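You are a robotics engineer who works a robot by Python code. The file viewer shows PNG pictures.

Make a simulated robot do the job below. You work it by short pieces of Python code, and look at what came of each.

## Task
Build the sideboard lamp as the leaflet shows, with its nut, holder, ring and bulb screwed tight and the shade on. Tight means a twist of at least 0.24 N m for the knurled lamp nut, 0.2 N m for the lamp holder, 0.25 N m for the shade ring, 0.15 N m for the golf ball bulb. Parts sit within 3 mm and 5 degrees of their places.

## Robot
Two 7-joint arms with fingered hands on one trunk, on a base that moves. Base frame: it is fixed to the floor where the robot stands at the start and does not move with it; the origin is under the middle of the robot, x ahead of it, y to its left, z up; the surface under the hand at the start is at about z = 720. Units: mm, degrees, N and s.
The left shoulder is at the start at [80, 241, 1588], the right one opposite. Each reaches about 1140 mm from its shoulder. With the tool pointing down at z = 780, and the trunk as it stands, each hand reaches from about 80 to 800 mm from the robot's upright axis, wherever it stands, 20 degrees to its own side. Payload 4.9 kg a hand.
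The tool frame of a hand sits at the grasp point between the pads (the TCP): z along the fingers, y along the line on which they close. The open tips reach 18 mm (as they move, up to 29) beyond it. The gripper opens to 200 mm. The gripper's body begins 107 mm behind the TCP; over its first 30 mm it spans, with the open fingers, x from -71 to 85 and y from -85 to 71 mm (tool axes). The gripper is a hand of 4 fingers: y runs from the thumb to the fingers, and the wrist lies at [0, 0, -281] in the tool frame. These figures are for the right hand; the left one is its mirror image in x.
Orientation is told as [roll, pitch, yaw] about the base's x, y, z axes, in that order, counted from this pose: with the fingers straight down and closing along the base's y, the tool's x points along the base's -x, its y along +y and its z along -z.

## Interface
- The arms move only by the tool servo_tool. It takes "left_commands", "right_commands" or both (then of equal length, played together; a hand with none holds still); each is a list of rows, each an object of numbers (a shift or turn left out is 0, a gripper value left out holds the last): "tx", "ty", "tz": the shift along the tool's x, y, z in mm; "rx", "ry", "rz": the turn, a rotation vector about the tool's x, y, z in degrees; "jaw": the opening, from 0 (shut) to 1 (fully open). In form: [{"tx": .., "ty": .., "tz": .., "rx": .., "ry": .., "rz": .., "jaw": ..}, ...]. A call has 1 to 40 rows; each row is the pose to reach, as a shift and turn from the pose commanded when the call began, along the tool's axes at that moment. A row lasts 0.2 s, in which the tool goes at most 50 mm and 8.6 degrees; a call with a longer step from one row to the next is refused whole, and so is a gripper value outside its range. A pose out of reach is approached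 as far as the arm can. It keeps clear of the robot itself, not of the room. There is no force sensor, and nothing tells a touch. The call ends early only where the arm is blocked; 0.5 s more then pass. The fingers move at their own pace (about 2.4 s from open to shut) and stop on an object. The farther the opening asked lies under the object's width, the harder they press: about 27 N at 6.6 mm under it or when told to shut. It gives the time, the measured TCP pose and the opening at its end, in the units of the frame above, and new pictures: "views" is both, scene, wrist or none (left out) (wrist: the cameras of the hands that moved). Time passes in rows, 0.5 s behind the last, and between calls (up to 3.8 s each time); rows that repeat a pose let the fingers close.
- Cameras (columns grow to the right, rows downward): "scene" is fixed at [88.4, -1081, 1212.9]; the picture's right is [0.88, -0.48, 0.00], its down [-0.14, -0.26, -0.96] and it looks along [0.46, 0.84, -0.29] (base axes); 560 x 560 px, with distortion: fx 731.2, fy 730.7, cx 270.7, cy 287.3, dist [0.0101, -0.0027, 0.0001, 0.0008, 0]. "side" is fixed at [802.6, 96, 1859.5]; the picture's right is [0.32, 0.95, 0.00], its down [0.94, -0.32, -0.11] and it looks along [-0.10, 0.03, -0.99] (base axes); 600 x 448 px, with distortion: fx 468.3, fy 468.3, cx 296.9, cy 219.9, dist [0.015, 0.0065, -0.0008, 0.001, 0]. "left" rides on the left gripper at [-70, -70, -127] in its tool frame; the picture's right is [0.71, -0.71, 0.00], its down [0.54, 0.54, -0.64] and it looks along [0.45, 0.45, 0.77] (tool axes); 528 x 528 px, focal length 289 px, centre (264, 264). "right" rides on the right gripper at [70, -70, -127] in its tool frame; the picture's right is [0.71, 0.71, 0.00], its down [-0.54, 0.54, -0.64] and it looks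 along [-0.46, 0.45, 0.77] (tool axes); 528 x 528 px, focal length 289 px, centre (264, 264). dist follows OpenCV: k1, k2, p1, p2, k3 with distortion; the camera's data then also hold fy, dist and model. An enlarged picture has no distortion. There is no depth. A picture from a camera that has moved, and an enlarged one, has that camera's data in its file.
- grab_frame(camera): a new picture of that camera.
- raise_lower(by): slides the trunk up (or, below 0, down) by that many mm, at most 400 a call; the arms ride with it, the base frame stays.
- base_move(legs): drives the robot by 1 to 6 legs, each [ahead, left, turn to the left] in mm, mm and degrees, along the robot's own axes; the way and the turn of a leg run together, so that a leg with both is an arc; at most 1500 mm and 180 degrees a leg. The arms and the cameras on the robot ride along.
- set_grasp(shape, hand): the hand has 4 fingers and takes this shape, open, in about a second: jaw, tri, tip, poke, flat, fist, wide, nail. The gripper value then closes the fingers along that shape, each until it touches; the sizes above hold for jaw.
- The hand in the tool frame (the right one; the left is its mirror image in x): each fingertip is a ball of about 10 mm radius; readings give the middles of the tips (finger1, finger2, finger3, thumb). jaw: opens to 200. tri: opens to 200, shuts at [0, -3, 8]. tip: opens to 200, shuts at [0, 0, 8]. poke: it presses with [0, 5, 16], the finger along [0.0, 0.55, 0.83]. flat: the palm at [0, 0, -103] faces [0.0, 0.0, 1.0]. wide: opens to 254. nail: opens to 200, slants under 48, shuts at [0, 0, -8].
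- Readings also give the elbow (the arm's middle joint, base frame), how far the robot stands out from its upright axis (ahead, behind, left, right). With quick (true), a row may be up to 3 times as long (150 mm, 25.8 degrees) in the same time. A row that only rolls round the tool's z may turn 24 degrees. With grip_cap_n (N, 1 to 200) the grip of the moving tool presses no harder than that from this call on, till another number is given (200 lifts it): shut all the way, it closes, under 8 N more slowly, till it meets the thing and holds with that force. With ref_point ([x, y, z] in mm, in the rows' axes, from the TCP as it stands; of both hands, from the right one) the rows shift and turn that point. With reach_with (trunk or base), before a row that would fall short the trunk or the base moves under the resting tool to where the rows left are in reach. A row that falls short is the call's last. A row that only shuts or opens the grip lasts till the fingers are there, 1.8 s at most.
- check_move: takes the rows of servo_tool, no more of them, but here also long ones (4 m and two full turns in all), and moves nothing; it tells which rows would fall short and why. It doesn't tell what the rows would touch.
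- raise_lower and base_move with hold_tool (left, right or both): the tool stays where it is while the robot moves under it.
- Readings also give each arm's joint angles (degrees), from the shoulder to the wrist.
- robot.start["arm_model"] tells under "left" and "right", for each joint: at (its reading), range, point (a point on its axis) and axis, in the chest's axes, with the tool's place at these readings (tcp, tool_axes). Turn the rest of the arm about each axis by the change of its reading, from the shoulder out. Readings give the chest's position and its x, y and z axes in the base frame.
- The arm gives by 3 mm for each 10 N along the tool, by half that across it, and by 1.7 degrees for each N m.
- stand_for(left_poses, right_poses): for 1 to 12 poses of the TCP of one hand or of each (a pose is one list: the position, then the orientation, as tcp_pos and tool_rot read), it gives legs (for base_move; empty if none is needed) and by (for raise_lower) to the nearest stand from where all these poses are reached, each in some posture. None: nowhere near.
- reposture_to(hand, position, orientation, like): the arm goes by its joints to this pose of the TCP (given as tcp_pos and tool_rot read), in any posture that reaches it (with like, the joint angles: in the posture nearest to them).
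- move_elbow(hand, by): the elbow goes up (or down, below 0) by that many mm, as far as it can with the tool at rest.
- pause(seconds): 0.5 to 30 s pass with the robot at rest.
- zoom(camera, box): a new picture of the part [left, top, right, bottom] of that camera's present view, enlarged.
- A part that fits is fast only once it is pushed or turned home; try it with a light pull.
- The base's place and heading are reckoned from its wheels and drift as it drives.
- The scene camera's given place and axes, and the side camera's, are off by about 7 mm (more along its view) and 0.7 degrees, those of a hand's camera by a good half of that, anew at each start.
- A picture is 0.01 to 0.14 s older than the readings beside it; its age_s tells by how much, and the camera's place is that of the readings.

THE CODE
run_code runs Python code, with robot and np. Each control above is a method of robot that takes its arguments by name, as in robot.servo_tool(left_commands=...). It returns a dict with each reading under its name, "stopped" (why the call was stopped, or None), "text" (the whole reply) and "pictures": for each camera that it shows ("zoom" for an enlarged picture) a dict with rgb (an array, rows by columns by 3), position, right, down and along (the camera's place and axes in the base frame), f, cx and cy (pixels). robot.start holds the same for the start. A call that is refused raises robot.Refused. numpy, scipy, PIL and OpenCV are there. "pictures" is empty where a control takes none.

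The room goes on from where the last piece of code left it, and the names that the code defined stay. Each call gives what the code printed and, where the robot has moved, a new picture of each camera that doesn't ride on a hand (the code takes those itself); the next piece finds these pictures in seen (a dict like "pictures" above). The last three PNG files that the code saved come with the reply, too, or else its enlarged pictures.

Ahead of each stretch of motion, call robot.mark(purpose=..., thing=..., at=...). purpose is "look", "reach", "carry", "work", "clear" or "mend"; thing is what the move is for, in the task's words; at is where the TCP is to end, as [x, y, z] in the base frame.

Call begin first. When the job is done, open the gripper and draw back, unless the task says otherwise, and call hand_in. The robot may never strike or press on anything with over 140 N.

Request:
begin()

```text
The code runs in /workdir/runs/start0.
time_s: 0.0
left_tcp_pos: [676.4, 421.9, 1063.6]
left_tool_rot: [0.1, 0.0, 0.0]
left_grip_width: 199.7
left_shape: jaw
left_fingertips: [[-109.8, 0.0, 7.9], [-0.2, 110.6, 8.0], [109.3, 0.3, 7.9], [-0.3, -110.0, 7.9]]
left_joint angles: [1.3, 26.9, 21.6, 90.7, -10.6, -115.4, 64.6]
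left_elbow: [317.7, 260.0, 1205.7]
right_tcp_pos: [656.1, -163.0, 1018.3]
right_tool_rot: [0.0, 0.1, 0.0]
right_grip_width: 200.0
right_shape: jaw
right_fingertips: [[109.5, -0.4, 7.7], [0.5, 108.8, 8.5], [-108.9, 0.3, 7.9], [0.2, -110.0, 7.9]]
right_joint angles: [13.7, 20.3, -27.5, 94.6, 9.9, -112.3, -73.9]
right_elbow: [269.1, -266.6, 1180.3]
trunk travel left (down, up): [-606.0, 234.0]
robot x, y, heading: [3.6, -2.2, -0.2]
stands out: [798.0, 300.0, 543.0, 335.0]
chest position: [7.3, 0.8, 1588.0]
chest axes: [[1.0, 0.0, -0.0044], [0.0, 1.0, -0.0005], [0.0044, 0.0005, 1.0]]
at 0 s; pictures: scene, side
```

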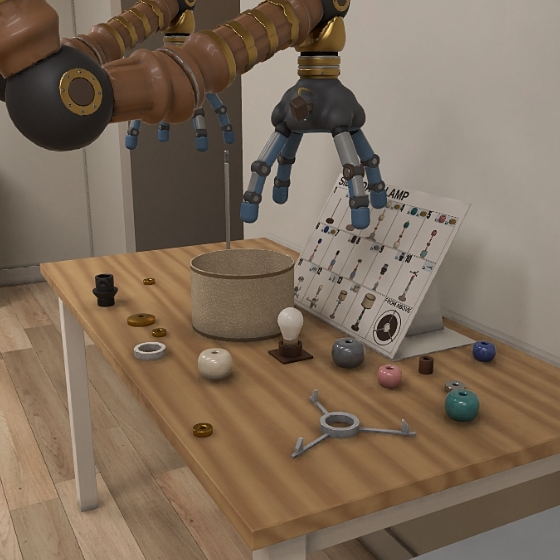

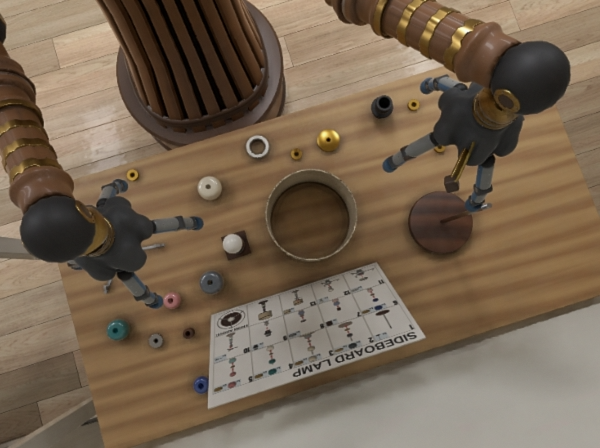

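```python
import json
print(robot.start.keys())
print(robot.start["arm_model"])
from PIL import Image
def save(p,name,scale=1):
    im=Image.fromarray(p['rgb'])
    if scale!=1: im=im.resize((int(im.width*scale),int(im.height*scale)),Image.LANCZOS)
    im.save(name)
z=robot.zoom(camera='scene',box=[285,170,485,370])
print(z['text'])
save(z['pictures']['zoom'],'z1.png')
z=robot.zoom(camera='side',box=[200,220,430,420])
save(z['pictures']['zoom'],'z2.png')
print(z['text'])
```

```text
dict_keys(['stopped', 'text', 'time_s', 'left_tcp_pos', 'left_tool_rot', 'left_grip_width', 'left_shape', 'left_fingertips', 'left_joint angles', 'left_elbow', 'right_tcp_pos', 'right_tool_rot', 'right_grip_width', 'right_shape', 'right_fingertips', 'right_joint angles', 'right_elbow', 'trunk travel left (down, up)', 'robot x, y, heading', 'stands out', 'chest position', 'chest axes', 'pictures', 'arm_model'])
{'left': {'at': [1.27, 26.92, 21.65, 90.73, -10.59, -115.44, 64.61], 'range': [[-107.0, 107.0], [-66.0, 124.0], [-147.0, 147.0], [2.0, 147.0], [-164.0, 164.0], [-115.0, 115.0], [-172.0, 172.0]], 'point': [[72.6, 240.1, 110.9], [73.1, 240.1, 0.6], [134.3, 241.5, -118.8], [311.1, 260.8, -379.7], [437.8, 312.6, -358.7], [665.9, 421.2, -236.3], [666.4, 421.2, -306.3]], 'axis': [[-0.0044, -0.0005, 1.0], [0.0222, -0.9998, -0.0004], [-0.4566, -0.0105, 0.8896], [0.3488, -0.922, 0.1681], [-0.8126, -0.3868, -0.436], [0.4287, -0.9035, 0.0027], [-0.0076, -0.0006, 1.0]], 'slides': [False, False, False, False, False, False, False], 'tcp': [668.0, 421.4, -517.0], 'tool_axes': [[-1.0, 0.0001, -0.0076], [0.0001, 1.0, 0.0006], [0.0076, 0.0006, -1.0]]}, 'right': {'at': [13.73, 20.26, -27.46, 94.62, 9.89, -112.26, -73.94], 'range': [[-107.0, 107.0], [-66.0, 124.0], [-147.0, 147.0], [2.0, 147.0], [-164.0,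 164.0], [-115.0, 115.0], [-172.0, 172.0]], 'point': [[72.6, -241.8, 110.7], [73.1, -241.8, 0.3], [118.8, -252.7, -125.3], [263.3, -267.9, -405.7], [397.5, -236.7, -392.3], [646.3, -164.8, -284.0], [646.8, -164.8, -354.0]], 'axis': [[0.0044, 0.0005, -1.0], [-0.2373, -0.9714, -0.0015], [0.3405, -0.0817, -0.9367], [0.2089, -0.9647, 0.1601], [0.8864, 0.256, 0.3857], [0.2768, -0.9609, 0.0017], [0.0076, 0.0004, -1.0]], 'slides': [False, False, False, False, False, False, False], 'tcp': [648.4, -164.7, -564.7], 'tool_axes': [[-1.0, -0.0001, -0.0076], [-0.0001, 1.0, 0.0004], [0.0076, 0.0004, -1.0]]}}
2.80 times; it has an f, cx and cy of its own
2.24 times; it has an f, cx and cy of its own
at 0 s; pictures: z1.png, z2.png
```

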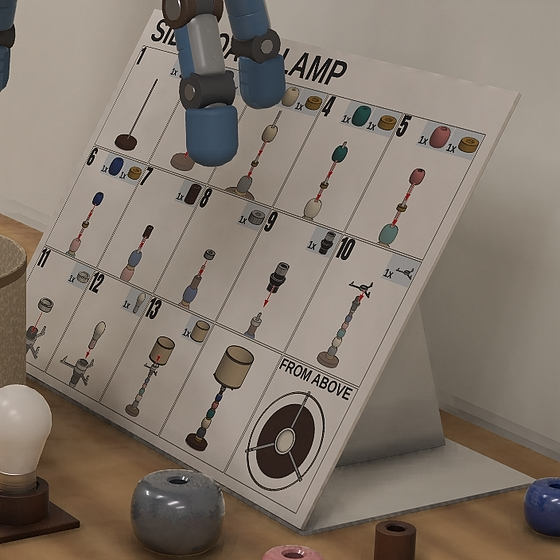

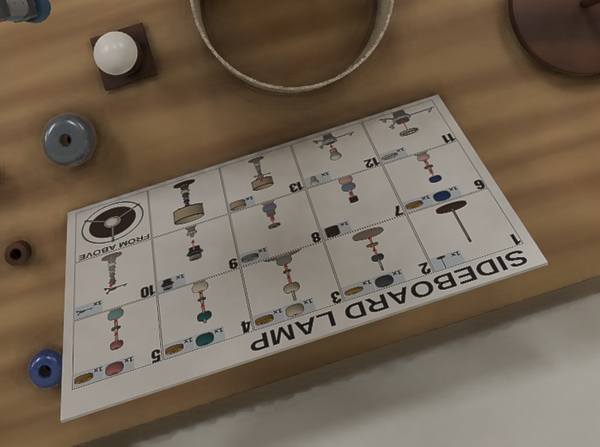

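```python
def zoom(cam,box,name=None,rot=0):
    z=robot.zoom(camera=cam,box=box)['pictures']['zoom']
    if name:
        im=Image.fromarray(z['rgb'])
        if rot: im=im.rotate(rot)
        im.save(name)
    return z
L=robot.grab_frame(camera='left')['pictures']['left']; save(L,'L.png',1.7)
R=robot.grab_frame(camera='right')['pictures']['right']; save(R,'R.png',1.7)
for p in (L,R): print({k:v for k,v in p.items() if k!='rgb'})
zoom('side',[320,255,430,360],'z2.png',180)
```

```text
{'position': array([ 745.8,  352.8, 1191.2]), 'right': array([-7.075e-01, -7.067e-01,  6.000e-04]), 'down': array([-0.5405,  0.5416,  0.6438]), 'along': array([-0.4553,  0.4552, -0.7652]), 'f': 289.4, 'cx': 264.0, 'cy': 264.0, 'age_s': 0.106}
{'position': array([ 587.6, -233.6, 1144.8]), 'right': array([-0.7074,  0.7068,  0.0009]), 'down': array([0.5425, 0.5421, 0.6416]), 'along': array([ 0.4531,  0.4544, -0.767 ]), 'f': 289.4, 'cx': 264.0, 'cy': 264.0, 'age_s': 0.075}
at 0 s; pictures: L.png, R.png, z2.png
```

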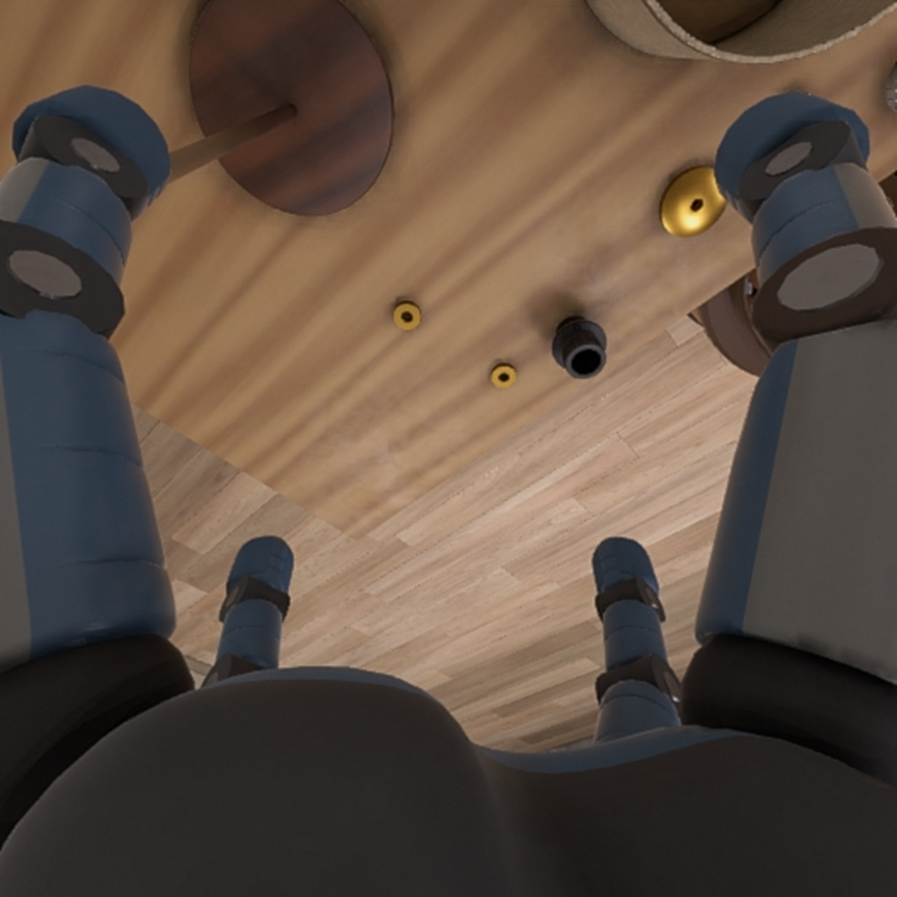

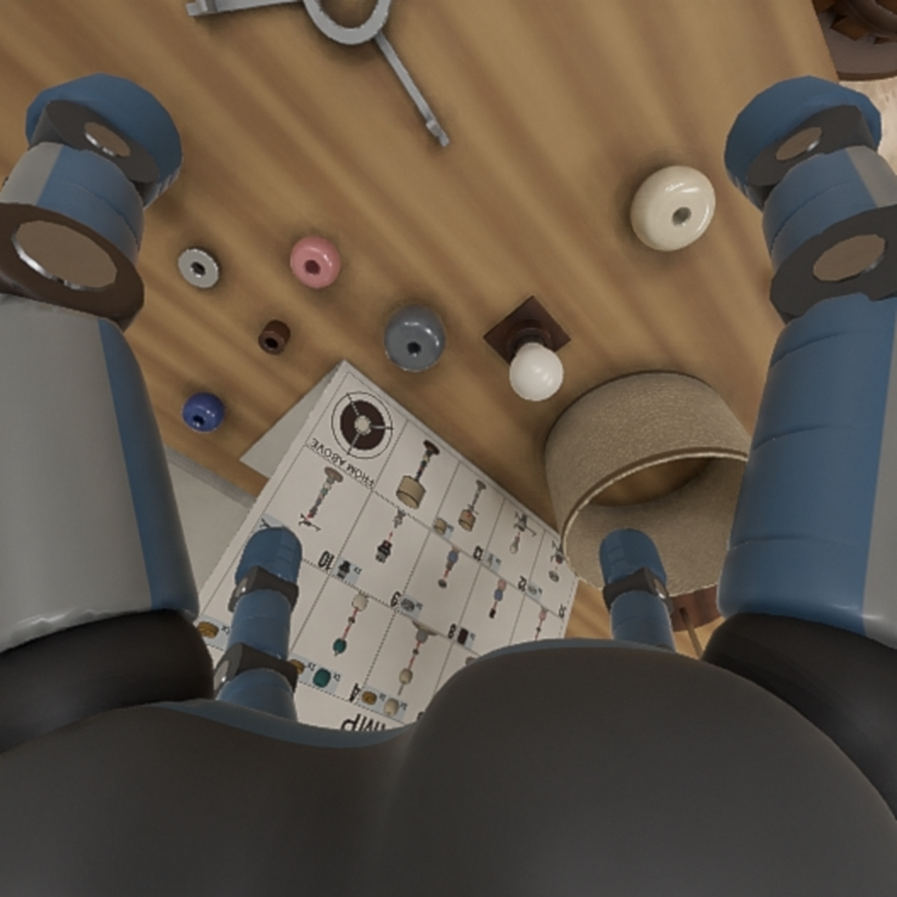

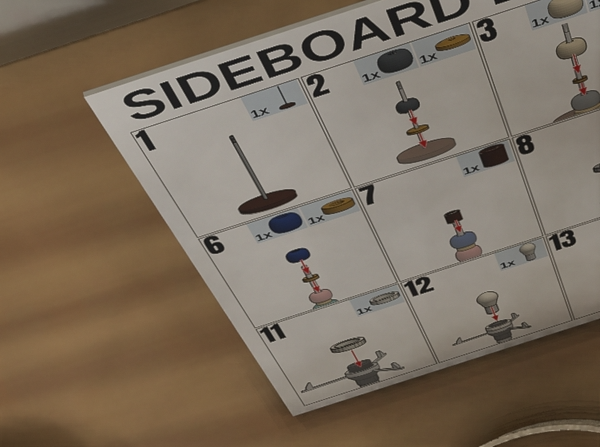

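```python
import cv2
def mosaic(cam,box,tile=(100,74.667),k=6):
    # returns stitched image in k x pixel coordinates
    pass
z=zoom('side',[270,270,370,345]); print({k:v for k,v in z.items() if k!='rgb'}, z['rgb'].shape)
a=zoom('side',[275,285,375,360]); b=zoom('side',[205,310,305,385]); c=zoom('side',[205,290,305,365])
for n,p in (('a',a),('b',b)):
    Image.fromarray(p['rgb']).rotate(180).resize((1200,896),Image.LANCZOS).save(n+'.png')
c=zoom('side',[205,335,305,410]);Image.fromarray(c['rgb']).rotate(180).resize((1200,896),Image.LANCZOS).save('c.png')
```

```text
{'position': array([ 802.6,   96. , 1859.5]), 'right': array([0.3199, 0.9475, 0.    ]), 'down': array([ 0.9422, -0.3181, -0.1055]), 'along': array([-0.1   ,  0.0338, -0.9944]), 'f': 2790.2, 'cx': 162.4, 'cy': -298.3, 'age_s': 0.095} (447, 600, 3)
at 0 s; pictures: a.png, b.png, c.png
```

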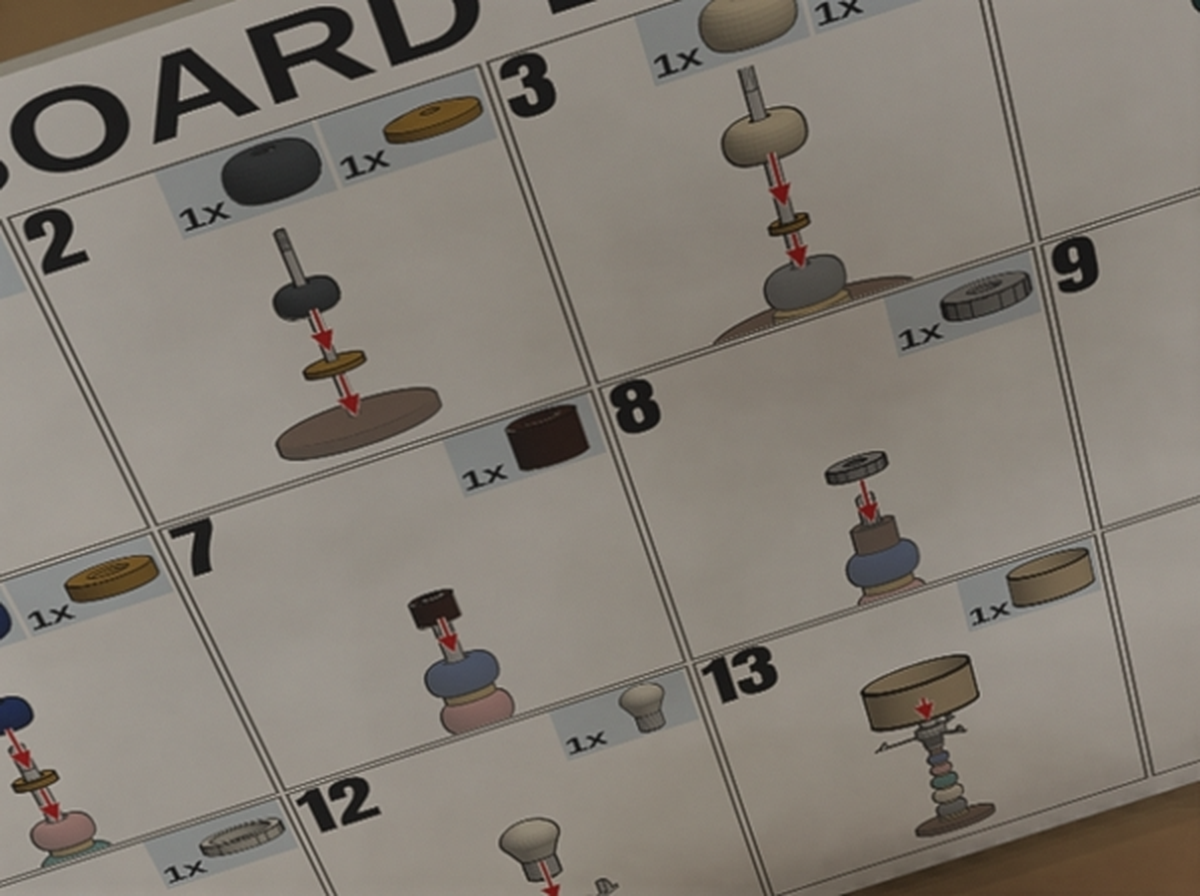

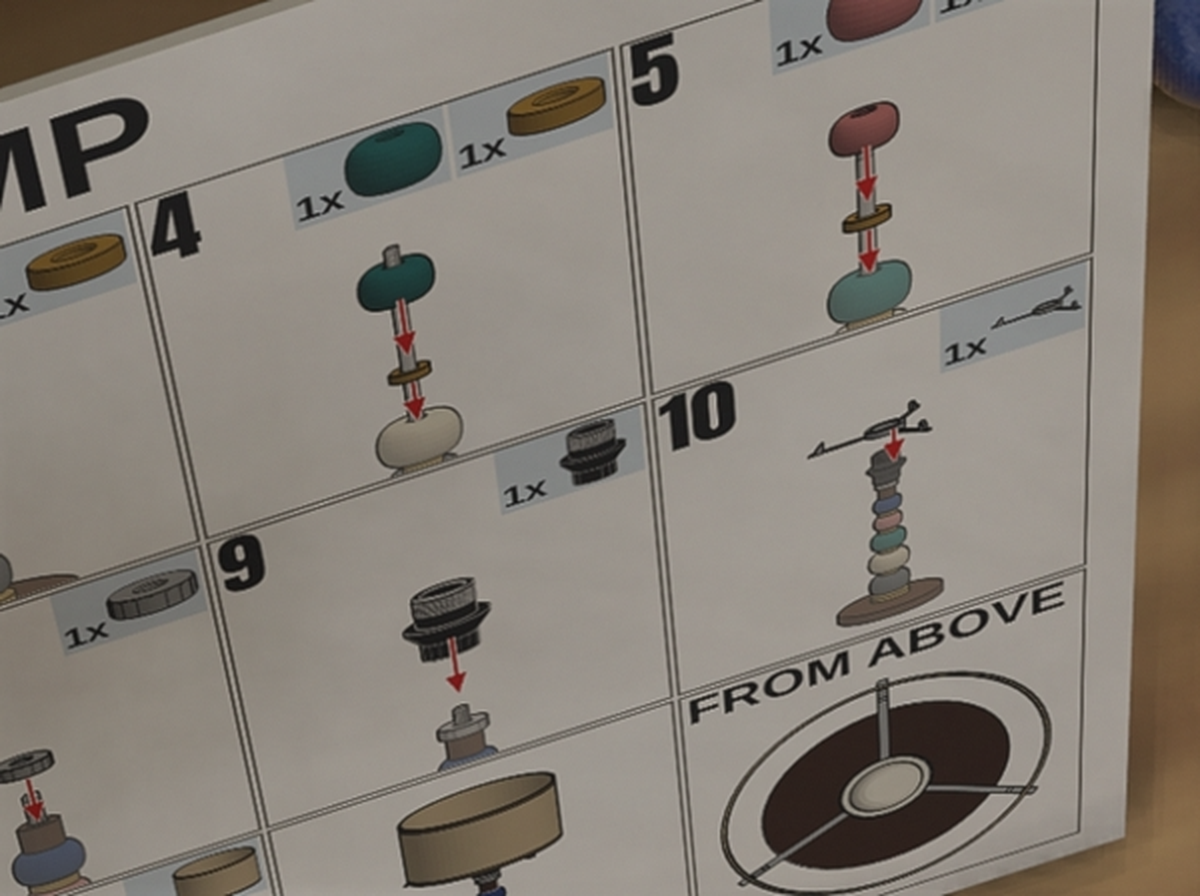

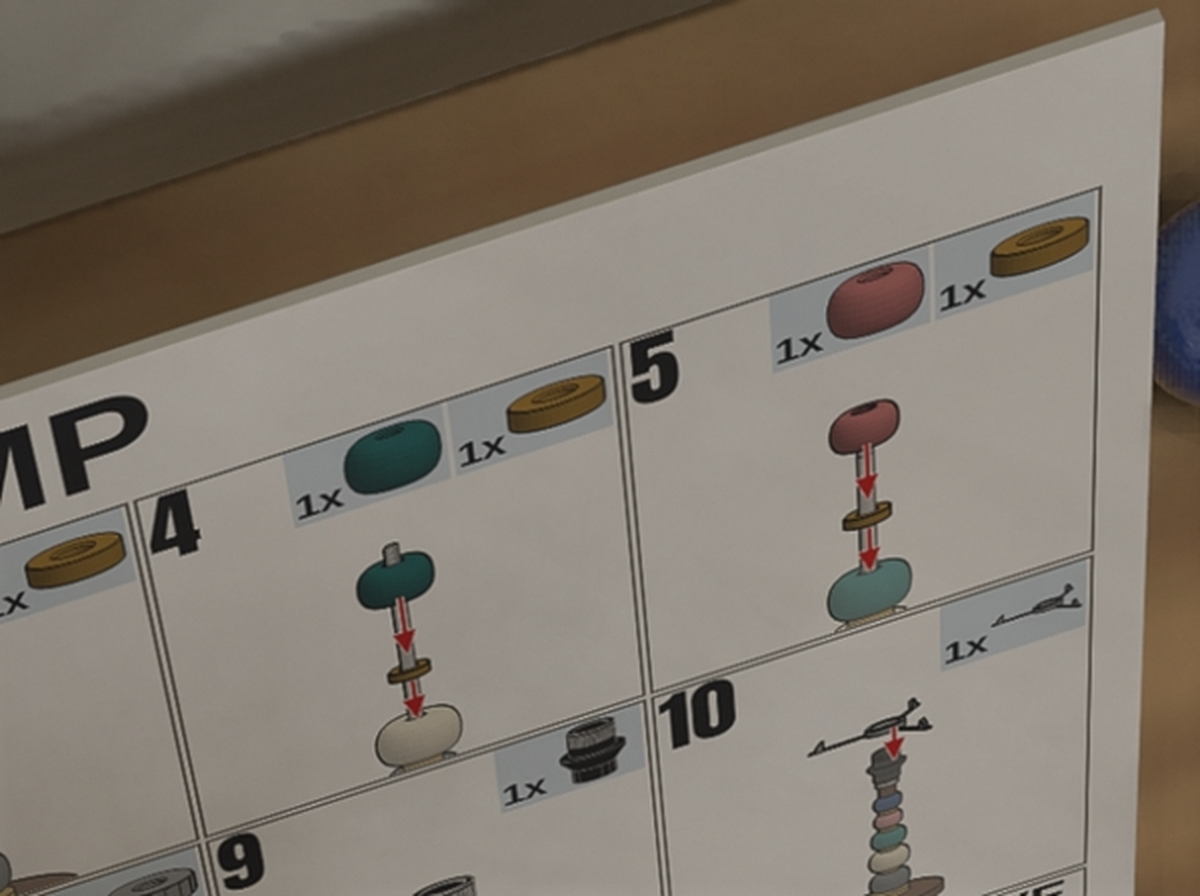

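```python
def zs(cam,box,name,k=1.7,rot=0):
    p=zoom(cam,box); im=Image.fromarray(p['rgb'])
    if rot: im=im.rotate(rot)
    im.resize((int(im.width*k),int(im.height*k)),Image.LANCZOS).save(name); return p
zs('scene',[85,260,185,365],'a.png')
zs('scene',[410,330,510,430],'b.png')
zs('scene',[280,350,420,470],'c.png')
```

```text
at 0 s; pictures: a.png, b.png, c.png
```

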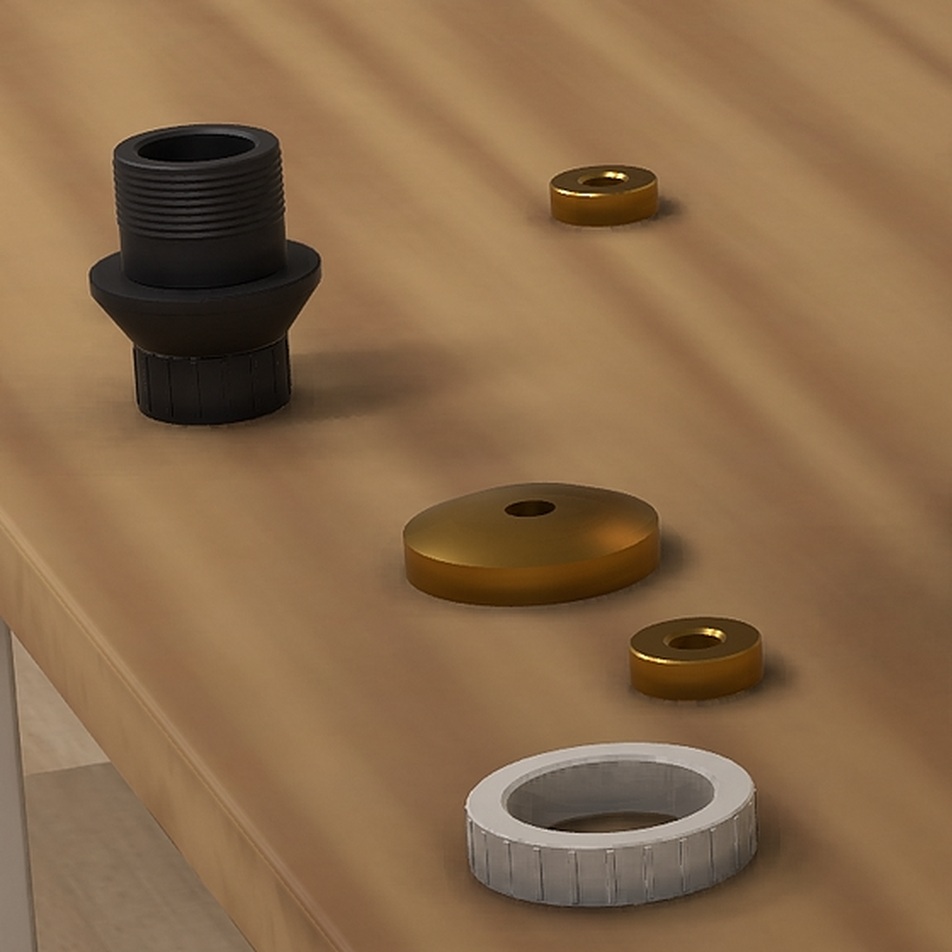

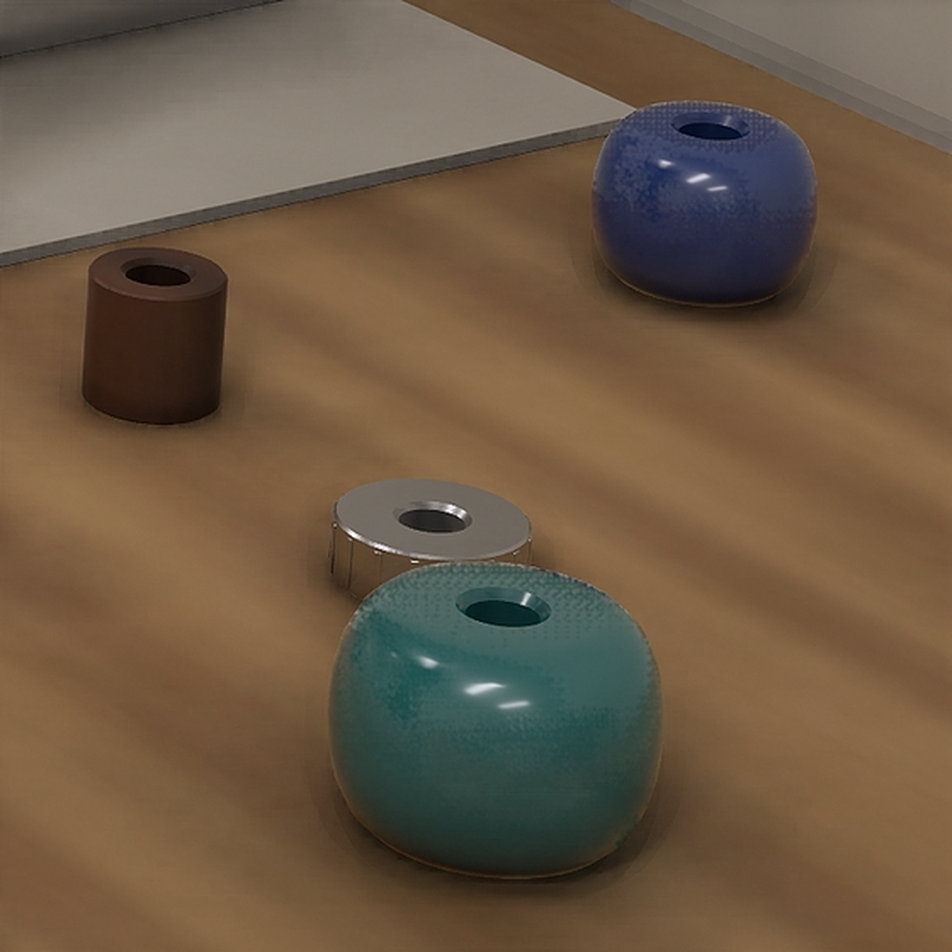

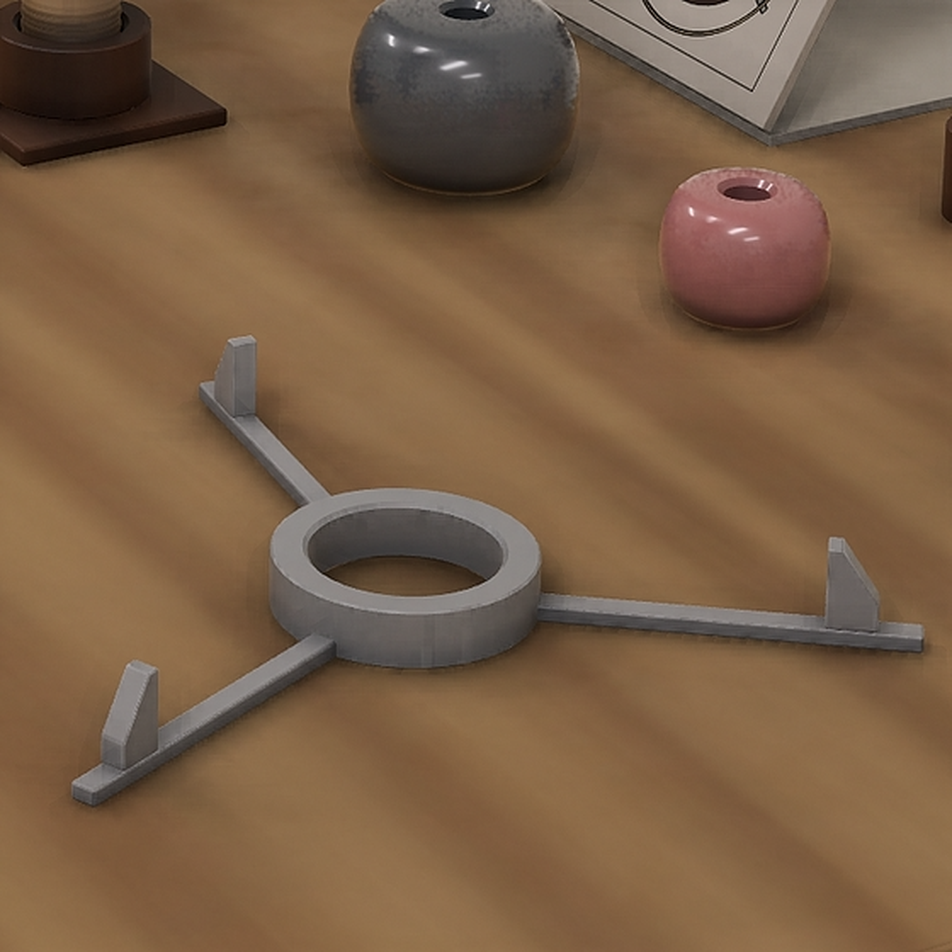

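```python
zs('scene',[180,130,280,230],'a.png')
zs('scene',[185,290,375,390],'b.png',2)
zs('scene',[290,255,410,355],'c.png',2)
```

```text
at 0 s; pictures: a.png, b.png, c.png
```

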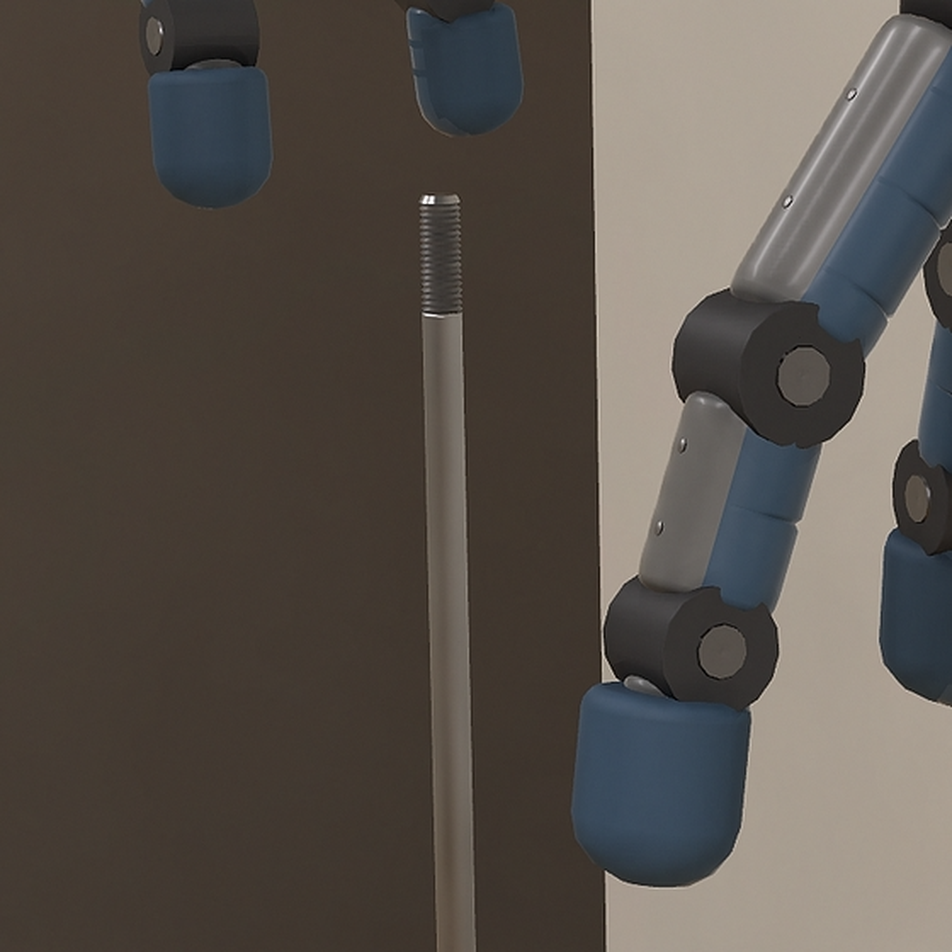

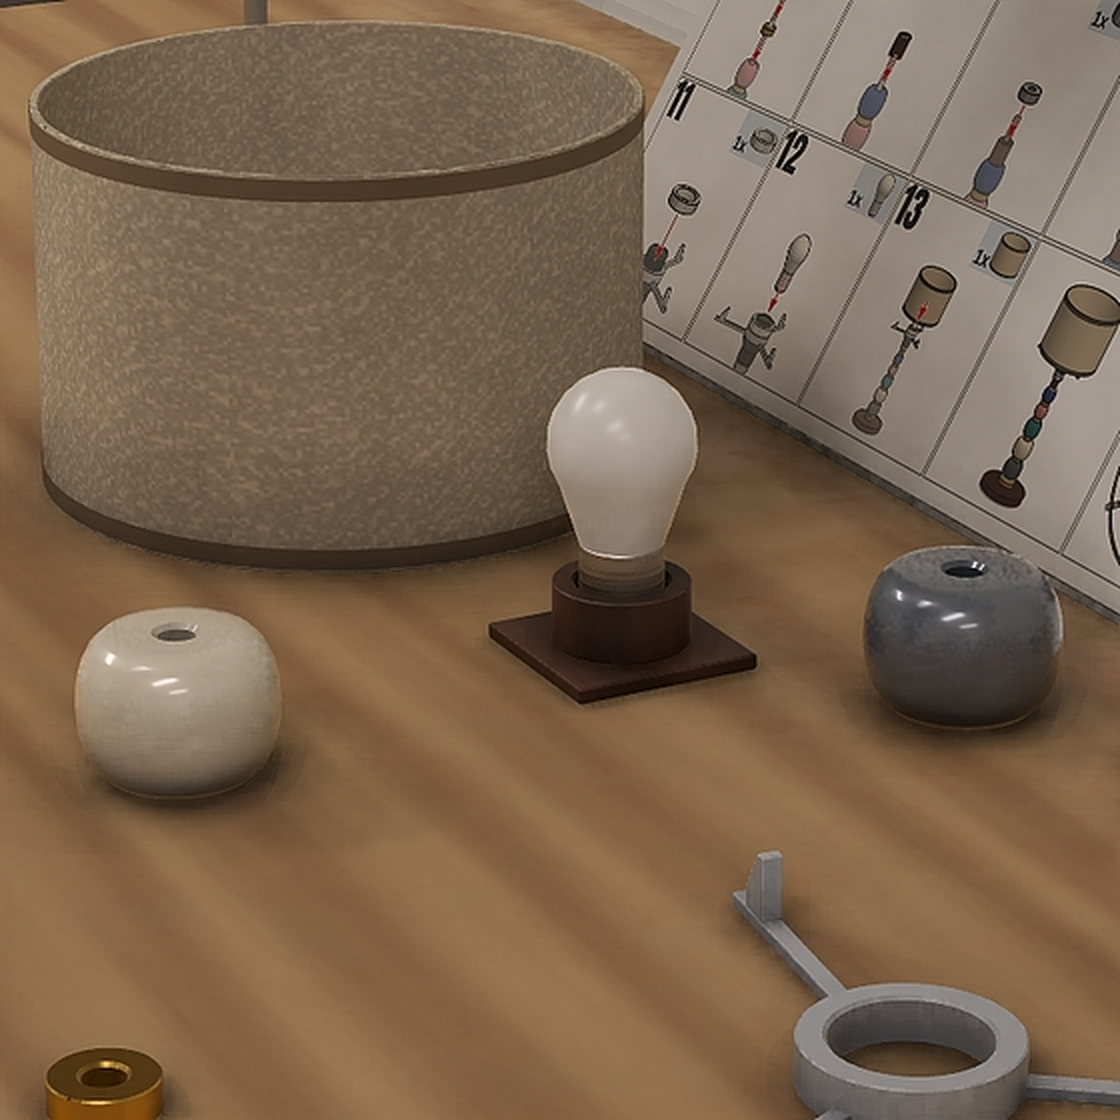

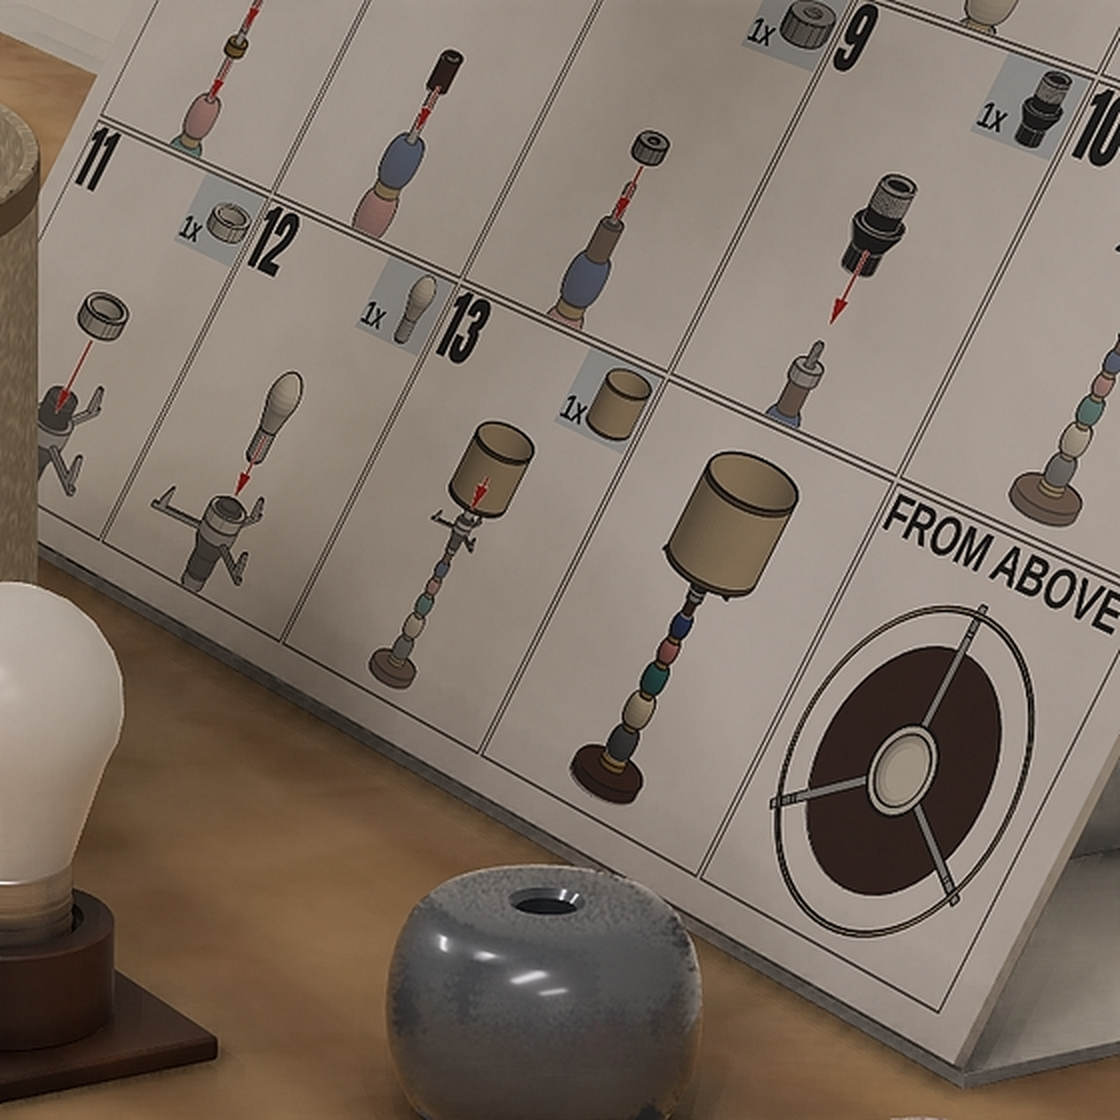

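```python
from scipy.spatial.transform import Rotation as Rot
from scipy.optimize import least_squares
np.set_printoptions(precision=2,suppress=True,linewidth=160)
P0=robot.start['pictures']
for k in P0: print(k,{a:b for a,b in P0[k].items() if a!='rgb'})
def camR(p): 
    M=np.array([p['right'],p['down'],p['along']],float).T
    U,_,V=np.linalg.svd(M); return U@V
def ray(p,uv):
    K=np.array([[p['f'],0,p['cx']],[0,p.get('fy',p['f']),p['cy']],[0,0,1.]])
    if p.get('dist') is not None:
        x=cv2.undistortPoints(np.array([[uv]],float),K,np.array(p['dist'],float))[0,0]
    else: x=np.array([(uv[0]-K[0,2])/K[0,0],(uv[1]-K[1,2])/K[1,1]])
    d=camR(p)@np.array([x[0],x[1],1.]); return np.array(p['position'],float),d/np.linalg.norm(d)
def proj(p,X):
    X=np.atleast_2d(np.array(X,float)); c=(X-np.array(p['position']))@camR(p)
    x=c[:,0]/c[:,2]; y=c[:,1]/c[:,2]
    if p.get('dist') is not None:
        k1,k2,p1,p2,k3=p['dist']; r2=x*x+y*y; g=1+k1*r2+k2*r2*r2+k3*r2**3
        x,y=x*g+2*p1*x*y+p2*(r2+2*x*x), y*g+p1*(r2+2*y*y)+2*p2*x*y
    return np.c_[p['f']*x+p['cx'],p.get('fy',p['f'])*y+p['cy']]
def onz(p,uv,z):
    o,d=ray(p,uv); return o+d*(z-o[2])/d[2]
def tri(obs):
    A=np.zeros((3,3));b=np.zeros(3);rs=[ray(p,uv) for p,uv in obs]
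    for o,d in rs:
        M=np.eye(3)-np.outer(d,d);A+=M;b+=M@o
    X=np.linalg.solve(A,b)
    return X,[round(float(np.linalg.norm(np.cross(X-o,d))),1) for o,d in rs]
S,D=P0['scene'],P0['side']
pts={'cream':((214.5,353.5),(208,186)),'grey':((348.5,341),(209,283)),'pink':((390,367.5),(171,299.5)),'teal':((463,394),(115,330)),'blue':((484.5,343.5),(199.5,384.5)),'sleeve':((426.5,359),(188,333)),'nut':((455.5,384.5),(155,341)),'ring':((149,348),(258,146)),'cap':((140.5,313.5),(328.5,139.5)),'w1':((158,327.5),(296,154.5)),'w2':((202,427),(133,175)),'w3':((148.5,279),(439,149)),'holder':((105.5,275.5),(384,103))}
for k,(a,b) in pts.items(): print(k,*tri([(S,a),(D,b)]))
zs('side',[360,70,500,175],'a.png',2)
zs('side',[395,175,505,260],'b.png',2)
zs('side',[90,240,250,360],'c.png',2)
```

```text
scene {'position': array([   88.4, -1081. ,  1212.9]), 'right': array([ 0.88, -0.48,  0.  ]), 'down': array([-0.14, -0.26, -0.96]), 'along': array([ 0.46,  0.84, -0.29]), 'f': 731.2, 'cx': 270.7, 'cy': 287.3, 'fy': 730.7, 'dist': array([ 0.01, -0.  ,  0.  ,  0.  ,  0.  ]), 'model': 'radial', 'age_s': 0.101}
right {'position': array([ 587.6, -233.6, 1144.8]), 'right': array([-0.71,  0.71,  0.  ]), 'down': array([0.54, 0.54, 0.64]), 'along': array([ 0.45,  0.45, -0.77]), 'f': 289.4, 'cx': 264.0, 'cy': 264.0, 'age_s': 0.075}
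left {'position': array([ 745.8,  352.8, 1191.2]), 'right': array([-0.71, -0.71,  0.  ]), 'down': array([-0.54,  0.54,  0.64]), 'along': array([-0.46,  0.46, -0.77]), 'f': 289.4, 'cx': 264.0, 'cy': 264.0, 'age_s': 0.106}
side {'position': array([ 802.6,   96. , 1859.5]), 'right': array([0.32, 0.95, 0.  ]), 'down': array([ 0.94, -0.32, -0.11]), 'along': array([-0.1 ,  0.03, -0.99]), 'f': 468.3, 'cx': 296.9, 'cy': 219.9, 'fy': 468.3, 'dist': array([ 0.01,  0.01, -0.  ,  0.  ,  0.  ]), 'model': 'radial', 'age_s': 0.095}
cream [546.43 -41.9  754.25] [0.2, 0.2]
grey [ 767.6  -108.82  758.39] [1.3, 1.3]
pink [ 777.28 -209.14  744.5 ] [3.9, 3.9]
teal [ 802.18 -350.76  750.4 ] [3.5, 3.5]
blue [ 984.3  -204.53  745.28] [5.4, 5.4]
sleeve [ 864.15 -196.17  737.27] [3.9, 3.9]
nut [ 856.59 -278.22  724.88] [2.9, 2.9]
ring [482.84 102.39 725.64] [0.8, 0.8]
cap [525.08 271.83 733.3 ] [0.7, 0.7]
w1 [532.37 185.16 729.34] [2.6, 2.6]
w2 [ 451.53 -212.14  720.68] [1.9, 1.9]
w3 [632.11 523.81 726.14] [2.3, 2.3]
holder [497.05 417.14 780.96] [1.1, 1.1]
at 0 s; pictures: a.png, b.png, c.png
```

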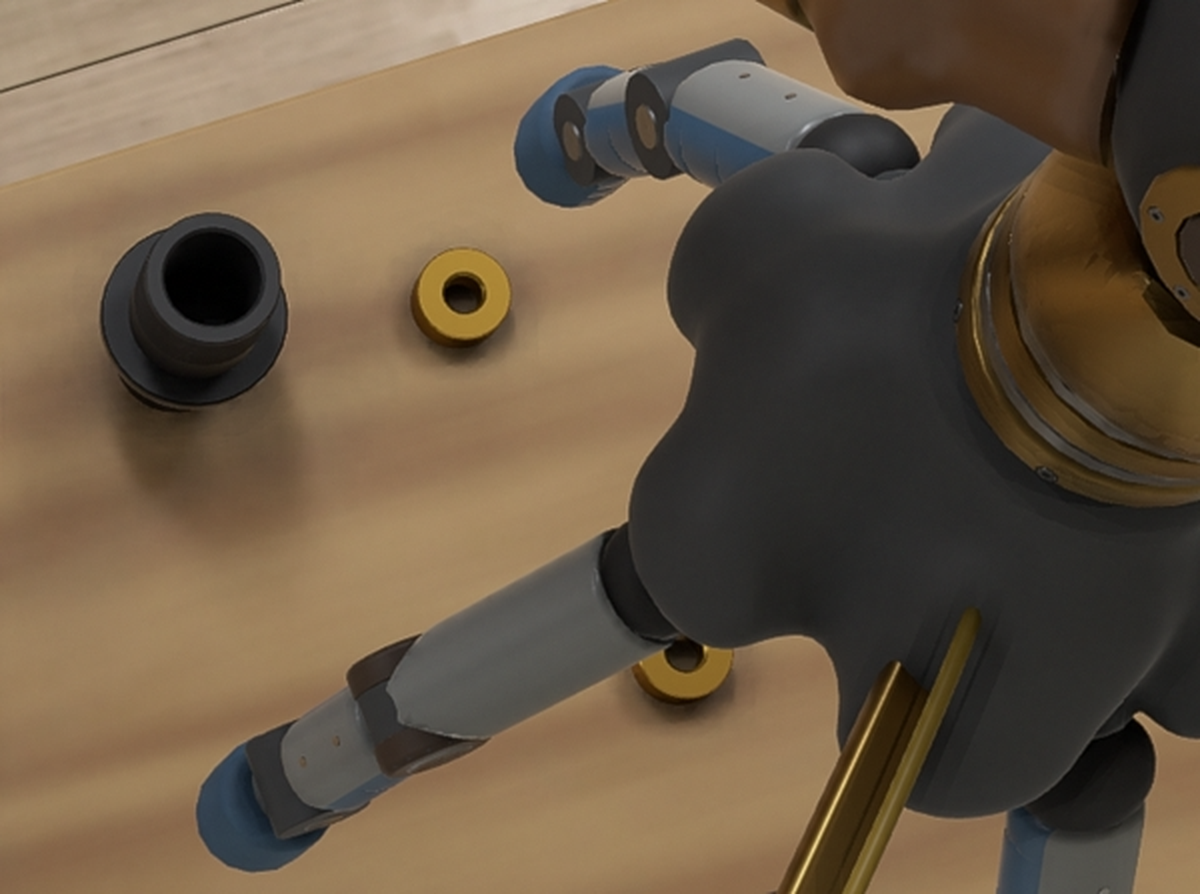

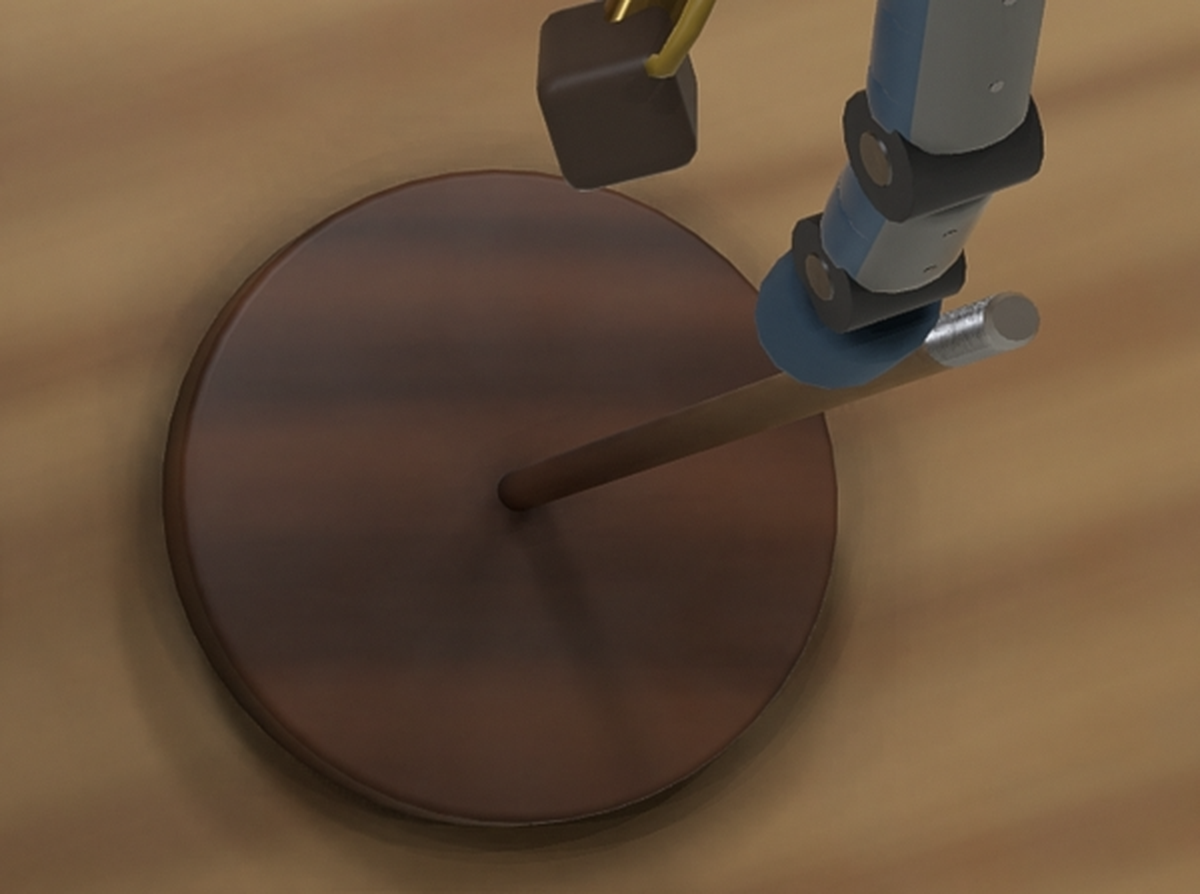

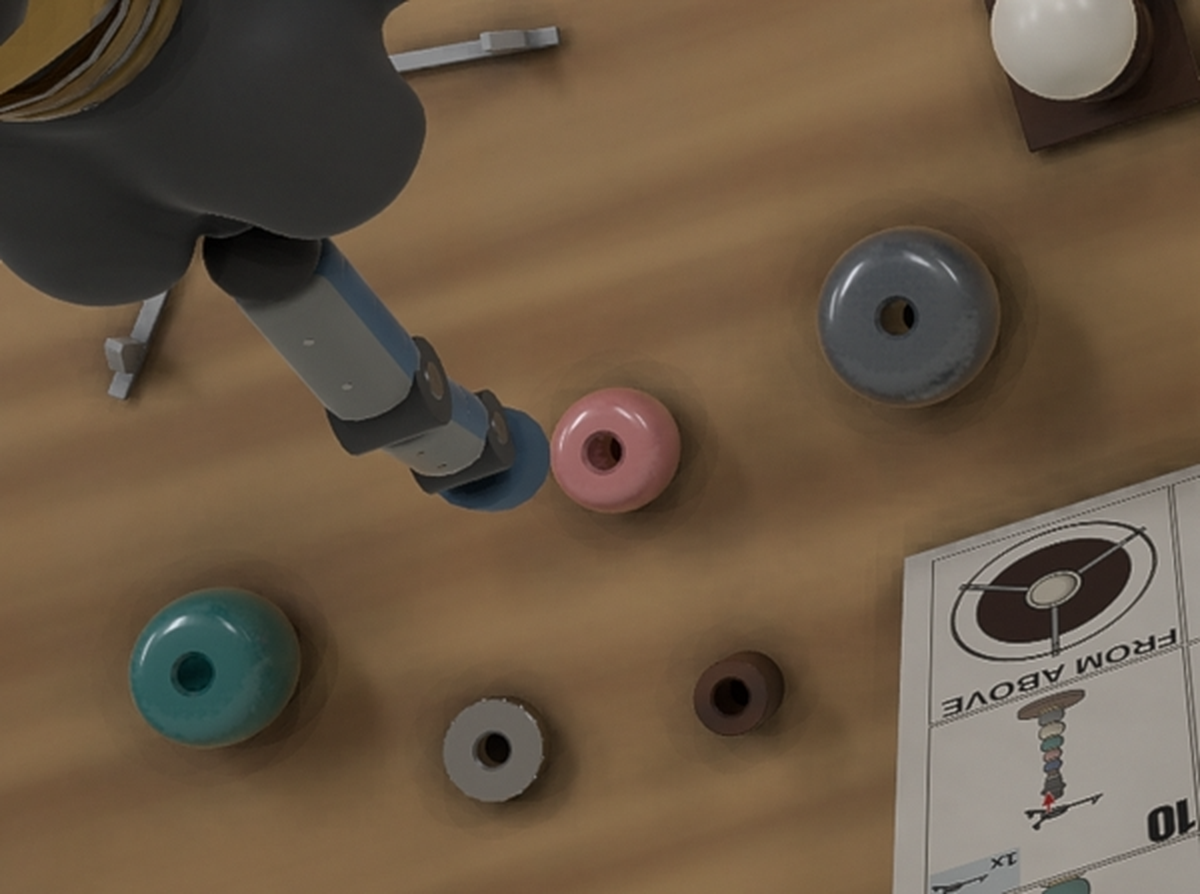

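```python
from scipy.ndimage import map_coordinates, gaussian_filter
from PIL import ImageDraw
CAL={c:np.zeros(6) for c in ('scene','side','left','right')}
SIZE={'scene':(560,560),'side':(600,448),'left':(528,528),'right':(528,528)}
def corr(p,cam,cal=None):
    c=CAL[cam] if cal is None else cal
    q=dict(p); R0=camR(p); R=R0@Rot.from_rotvec(np.radians(c[:3])).as_matrix()
    q['position']=np.array(p['position'],float)+R0@c[3:]; q['right'],q['down'],q['along']=R.T; q['cam']=cam; q['nom']=p
    return q
def grab(cam): return corr(robot.grab_frame(camera=cam)['pictures'][cam],cam)
def zat(cam,X,full=None,k=6.0):
    full=full or grab(cam); W,H=SIZE[cam]; u,v=proj(full,X)[0]; w,h=W/k,H/k
    l=min(max(u-w/2,0),W-w); t=min(max(v-h/2,0),H-h)
    return corr(robot.zoom(camera=cam,box=[float(l),float(t),float(l+w),float(t+h)])['pictures']['zoom'],cam)
def circ(C,r,n=(0,0,1),N=72,a=None):
    n=np.array(n,float);n/=np.linalg.norm(n); e1=np.cross([0,1,0],n);e1/=np.linalg.norm(e1);e2=np.cross(n,e1)
    a=np.linspace(0,2*np.pi,N,endpoint=False) if a is None else a
    return np.array(C,float)+r*(np.outer(np.cos(a),e1)+np.outer(np.sin(a),e2))
def tile(p,c,half,out=300,pts=(),label='',gain=1.0):
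    l,t=int(round(c[0]-half)),int(round(c[1]-half)); n=int(2*half)
    a=p['rgb']
    if gain!=1: a=(255*(a/255.)**(1/gain)).astype(np.uint8)
    im=Image.fromarray(a).crop((l,t,l+n,t+n)).resize((out,out),Image.BICUBIC); d=ImageDraw.Draw(im); s=out/n
    for uv,col in pts:
        for u,v in np.atleast_2d(uv):
            x,y=(u+.5-l)*s-.5,(v+.5-t)*s-.5; d.rectangle([x-.6,y-.6,x+.6,y+.6],fill=col)
    d.text((3,3),label,fill=(255,255,0)); return im
def montage(ts,name,cols=4):
    w,h=ts[0].size; rows=-(-len(ts)//cols); im=Image.new('RGB',(w*min(cols,len(ts)),h*rows))
    for i,t in enumerate(ts): im.paste(t,((i%cols)*w,(i//cols)*h))
    im.save(name)
EST={k:tri([(S,a),(D,b)])[0] for k,(a,b) in pts.items()}
EST['w4']=onz(D,(414,104.5),727)
EST['rod']=tri([(S,(226.2,150.8)),(D,(488,204.3))])[0]
EST['foot']=onz(D,(442.7,221.7),742)
print(EST['w4'],EST['rod'],EST['foot'])
F0={c:grab(c) for c in CAL}
Z0={}
vis={'scene':[k for k in EST if k not in('w4','foot')],'side':list(EST),'left':['w3','w4','holder','cap','foot'],'right':['cream','grey','pink','blue','sleeve','nut']}
for c in vis:
    for k in vis[c]: Z0[c,k]=zat(c,EST[k],F0[c])
def show0(cams,name,half=22):
    ts=[]
    for c in cams:
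        for k in vis[c]:
            p=corr(Z0[c,k]['nom'],c); uv=proj(p,EST[k])[0]; s=p['f']/np.dot(EST[k]-p['position'],p['along'])
            ts.append(tile(p,uv,half*s,240,[(uv,(255,0,0))],f'{c} {k} {240/2/half/s:.2f}',1.4))
    montage(ts,name,5)
show0(['scene'],'a.png');show0(['side'],'b.png');show0(['left','right'],'c.png')
```

```text
[508.3  502.98 727.  ] [ 804.18  455.52 1026.43] [806.04 463.09 742.  ]
at 0 s; pictures: a.png, b.png, c.png
```

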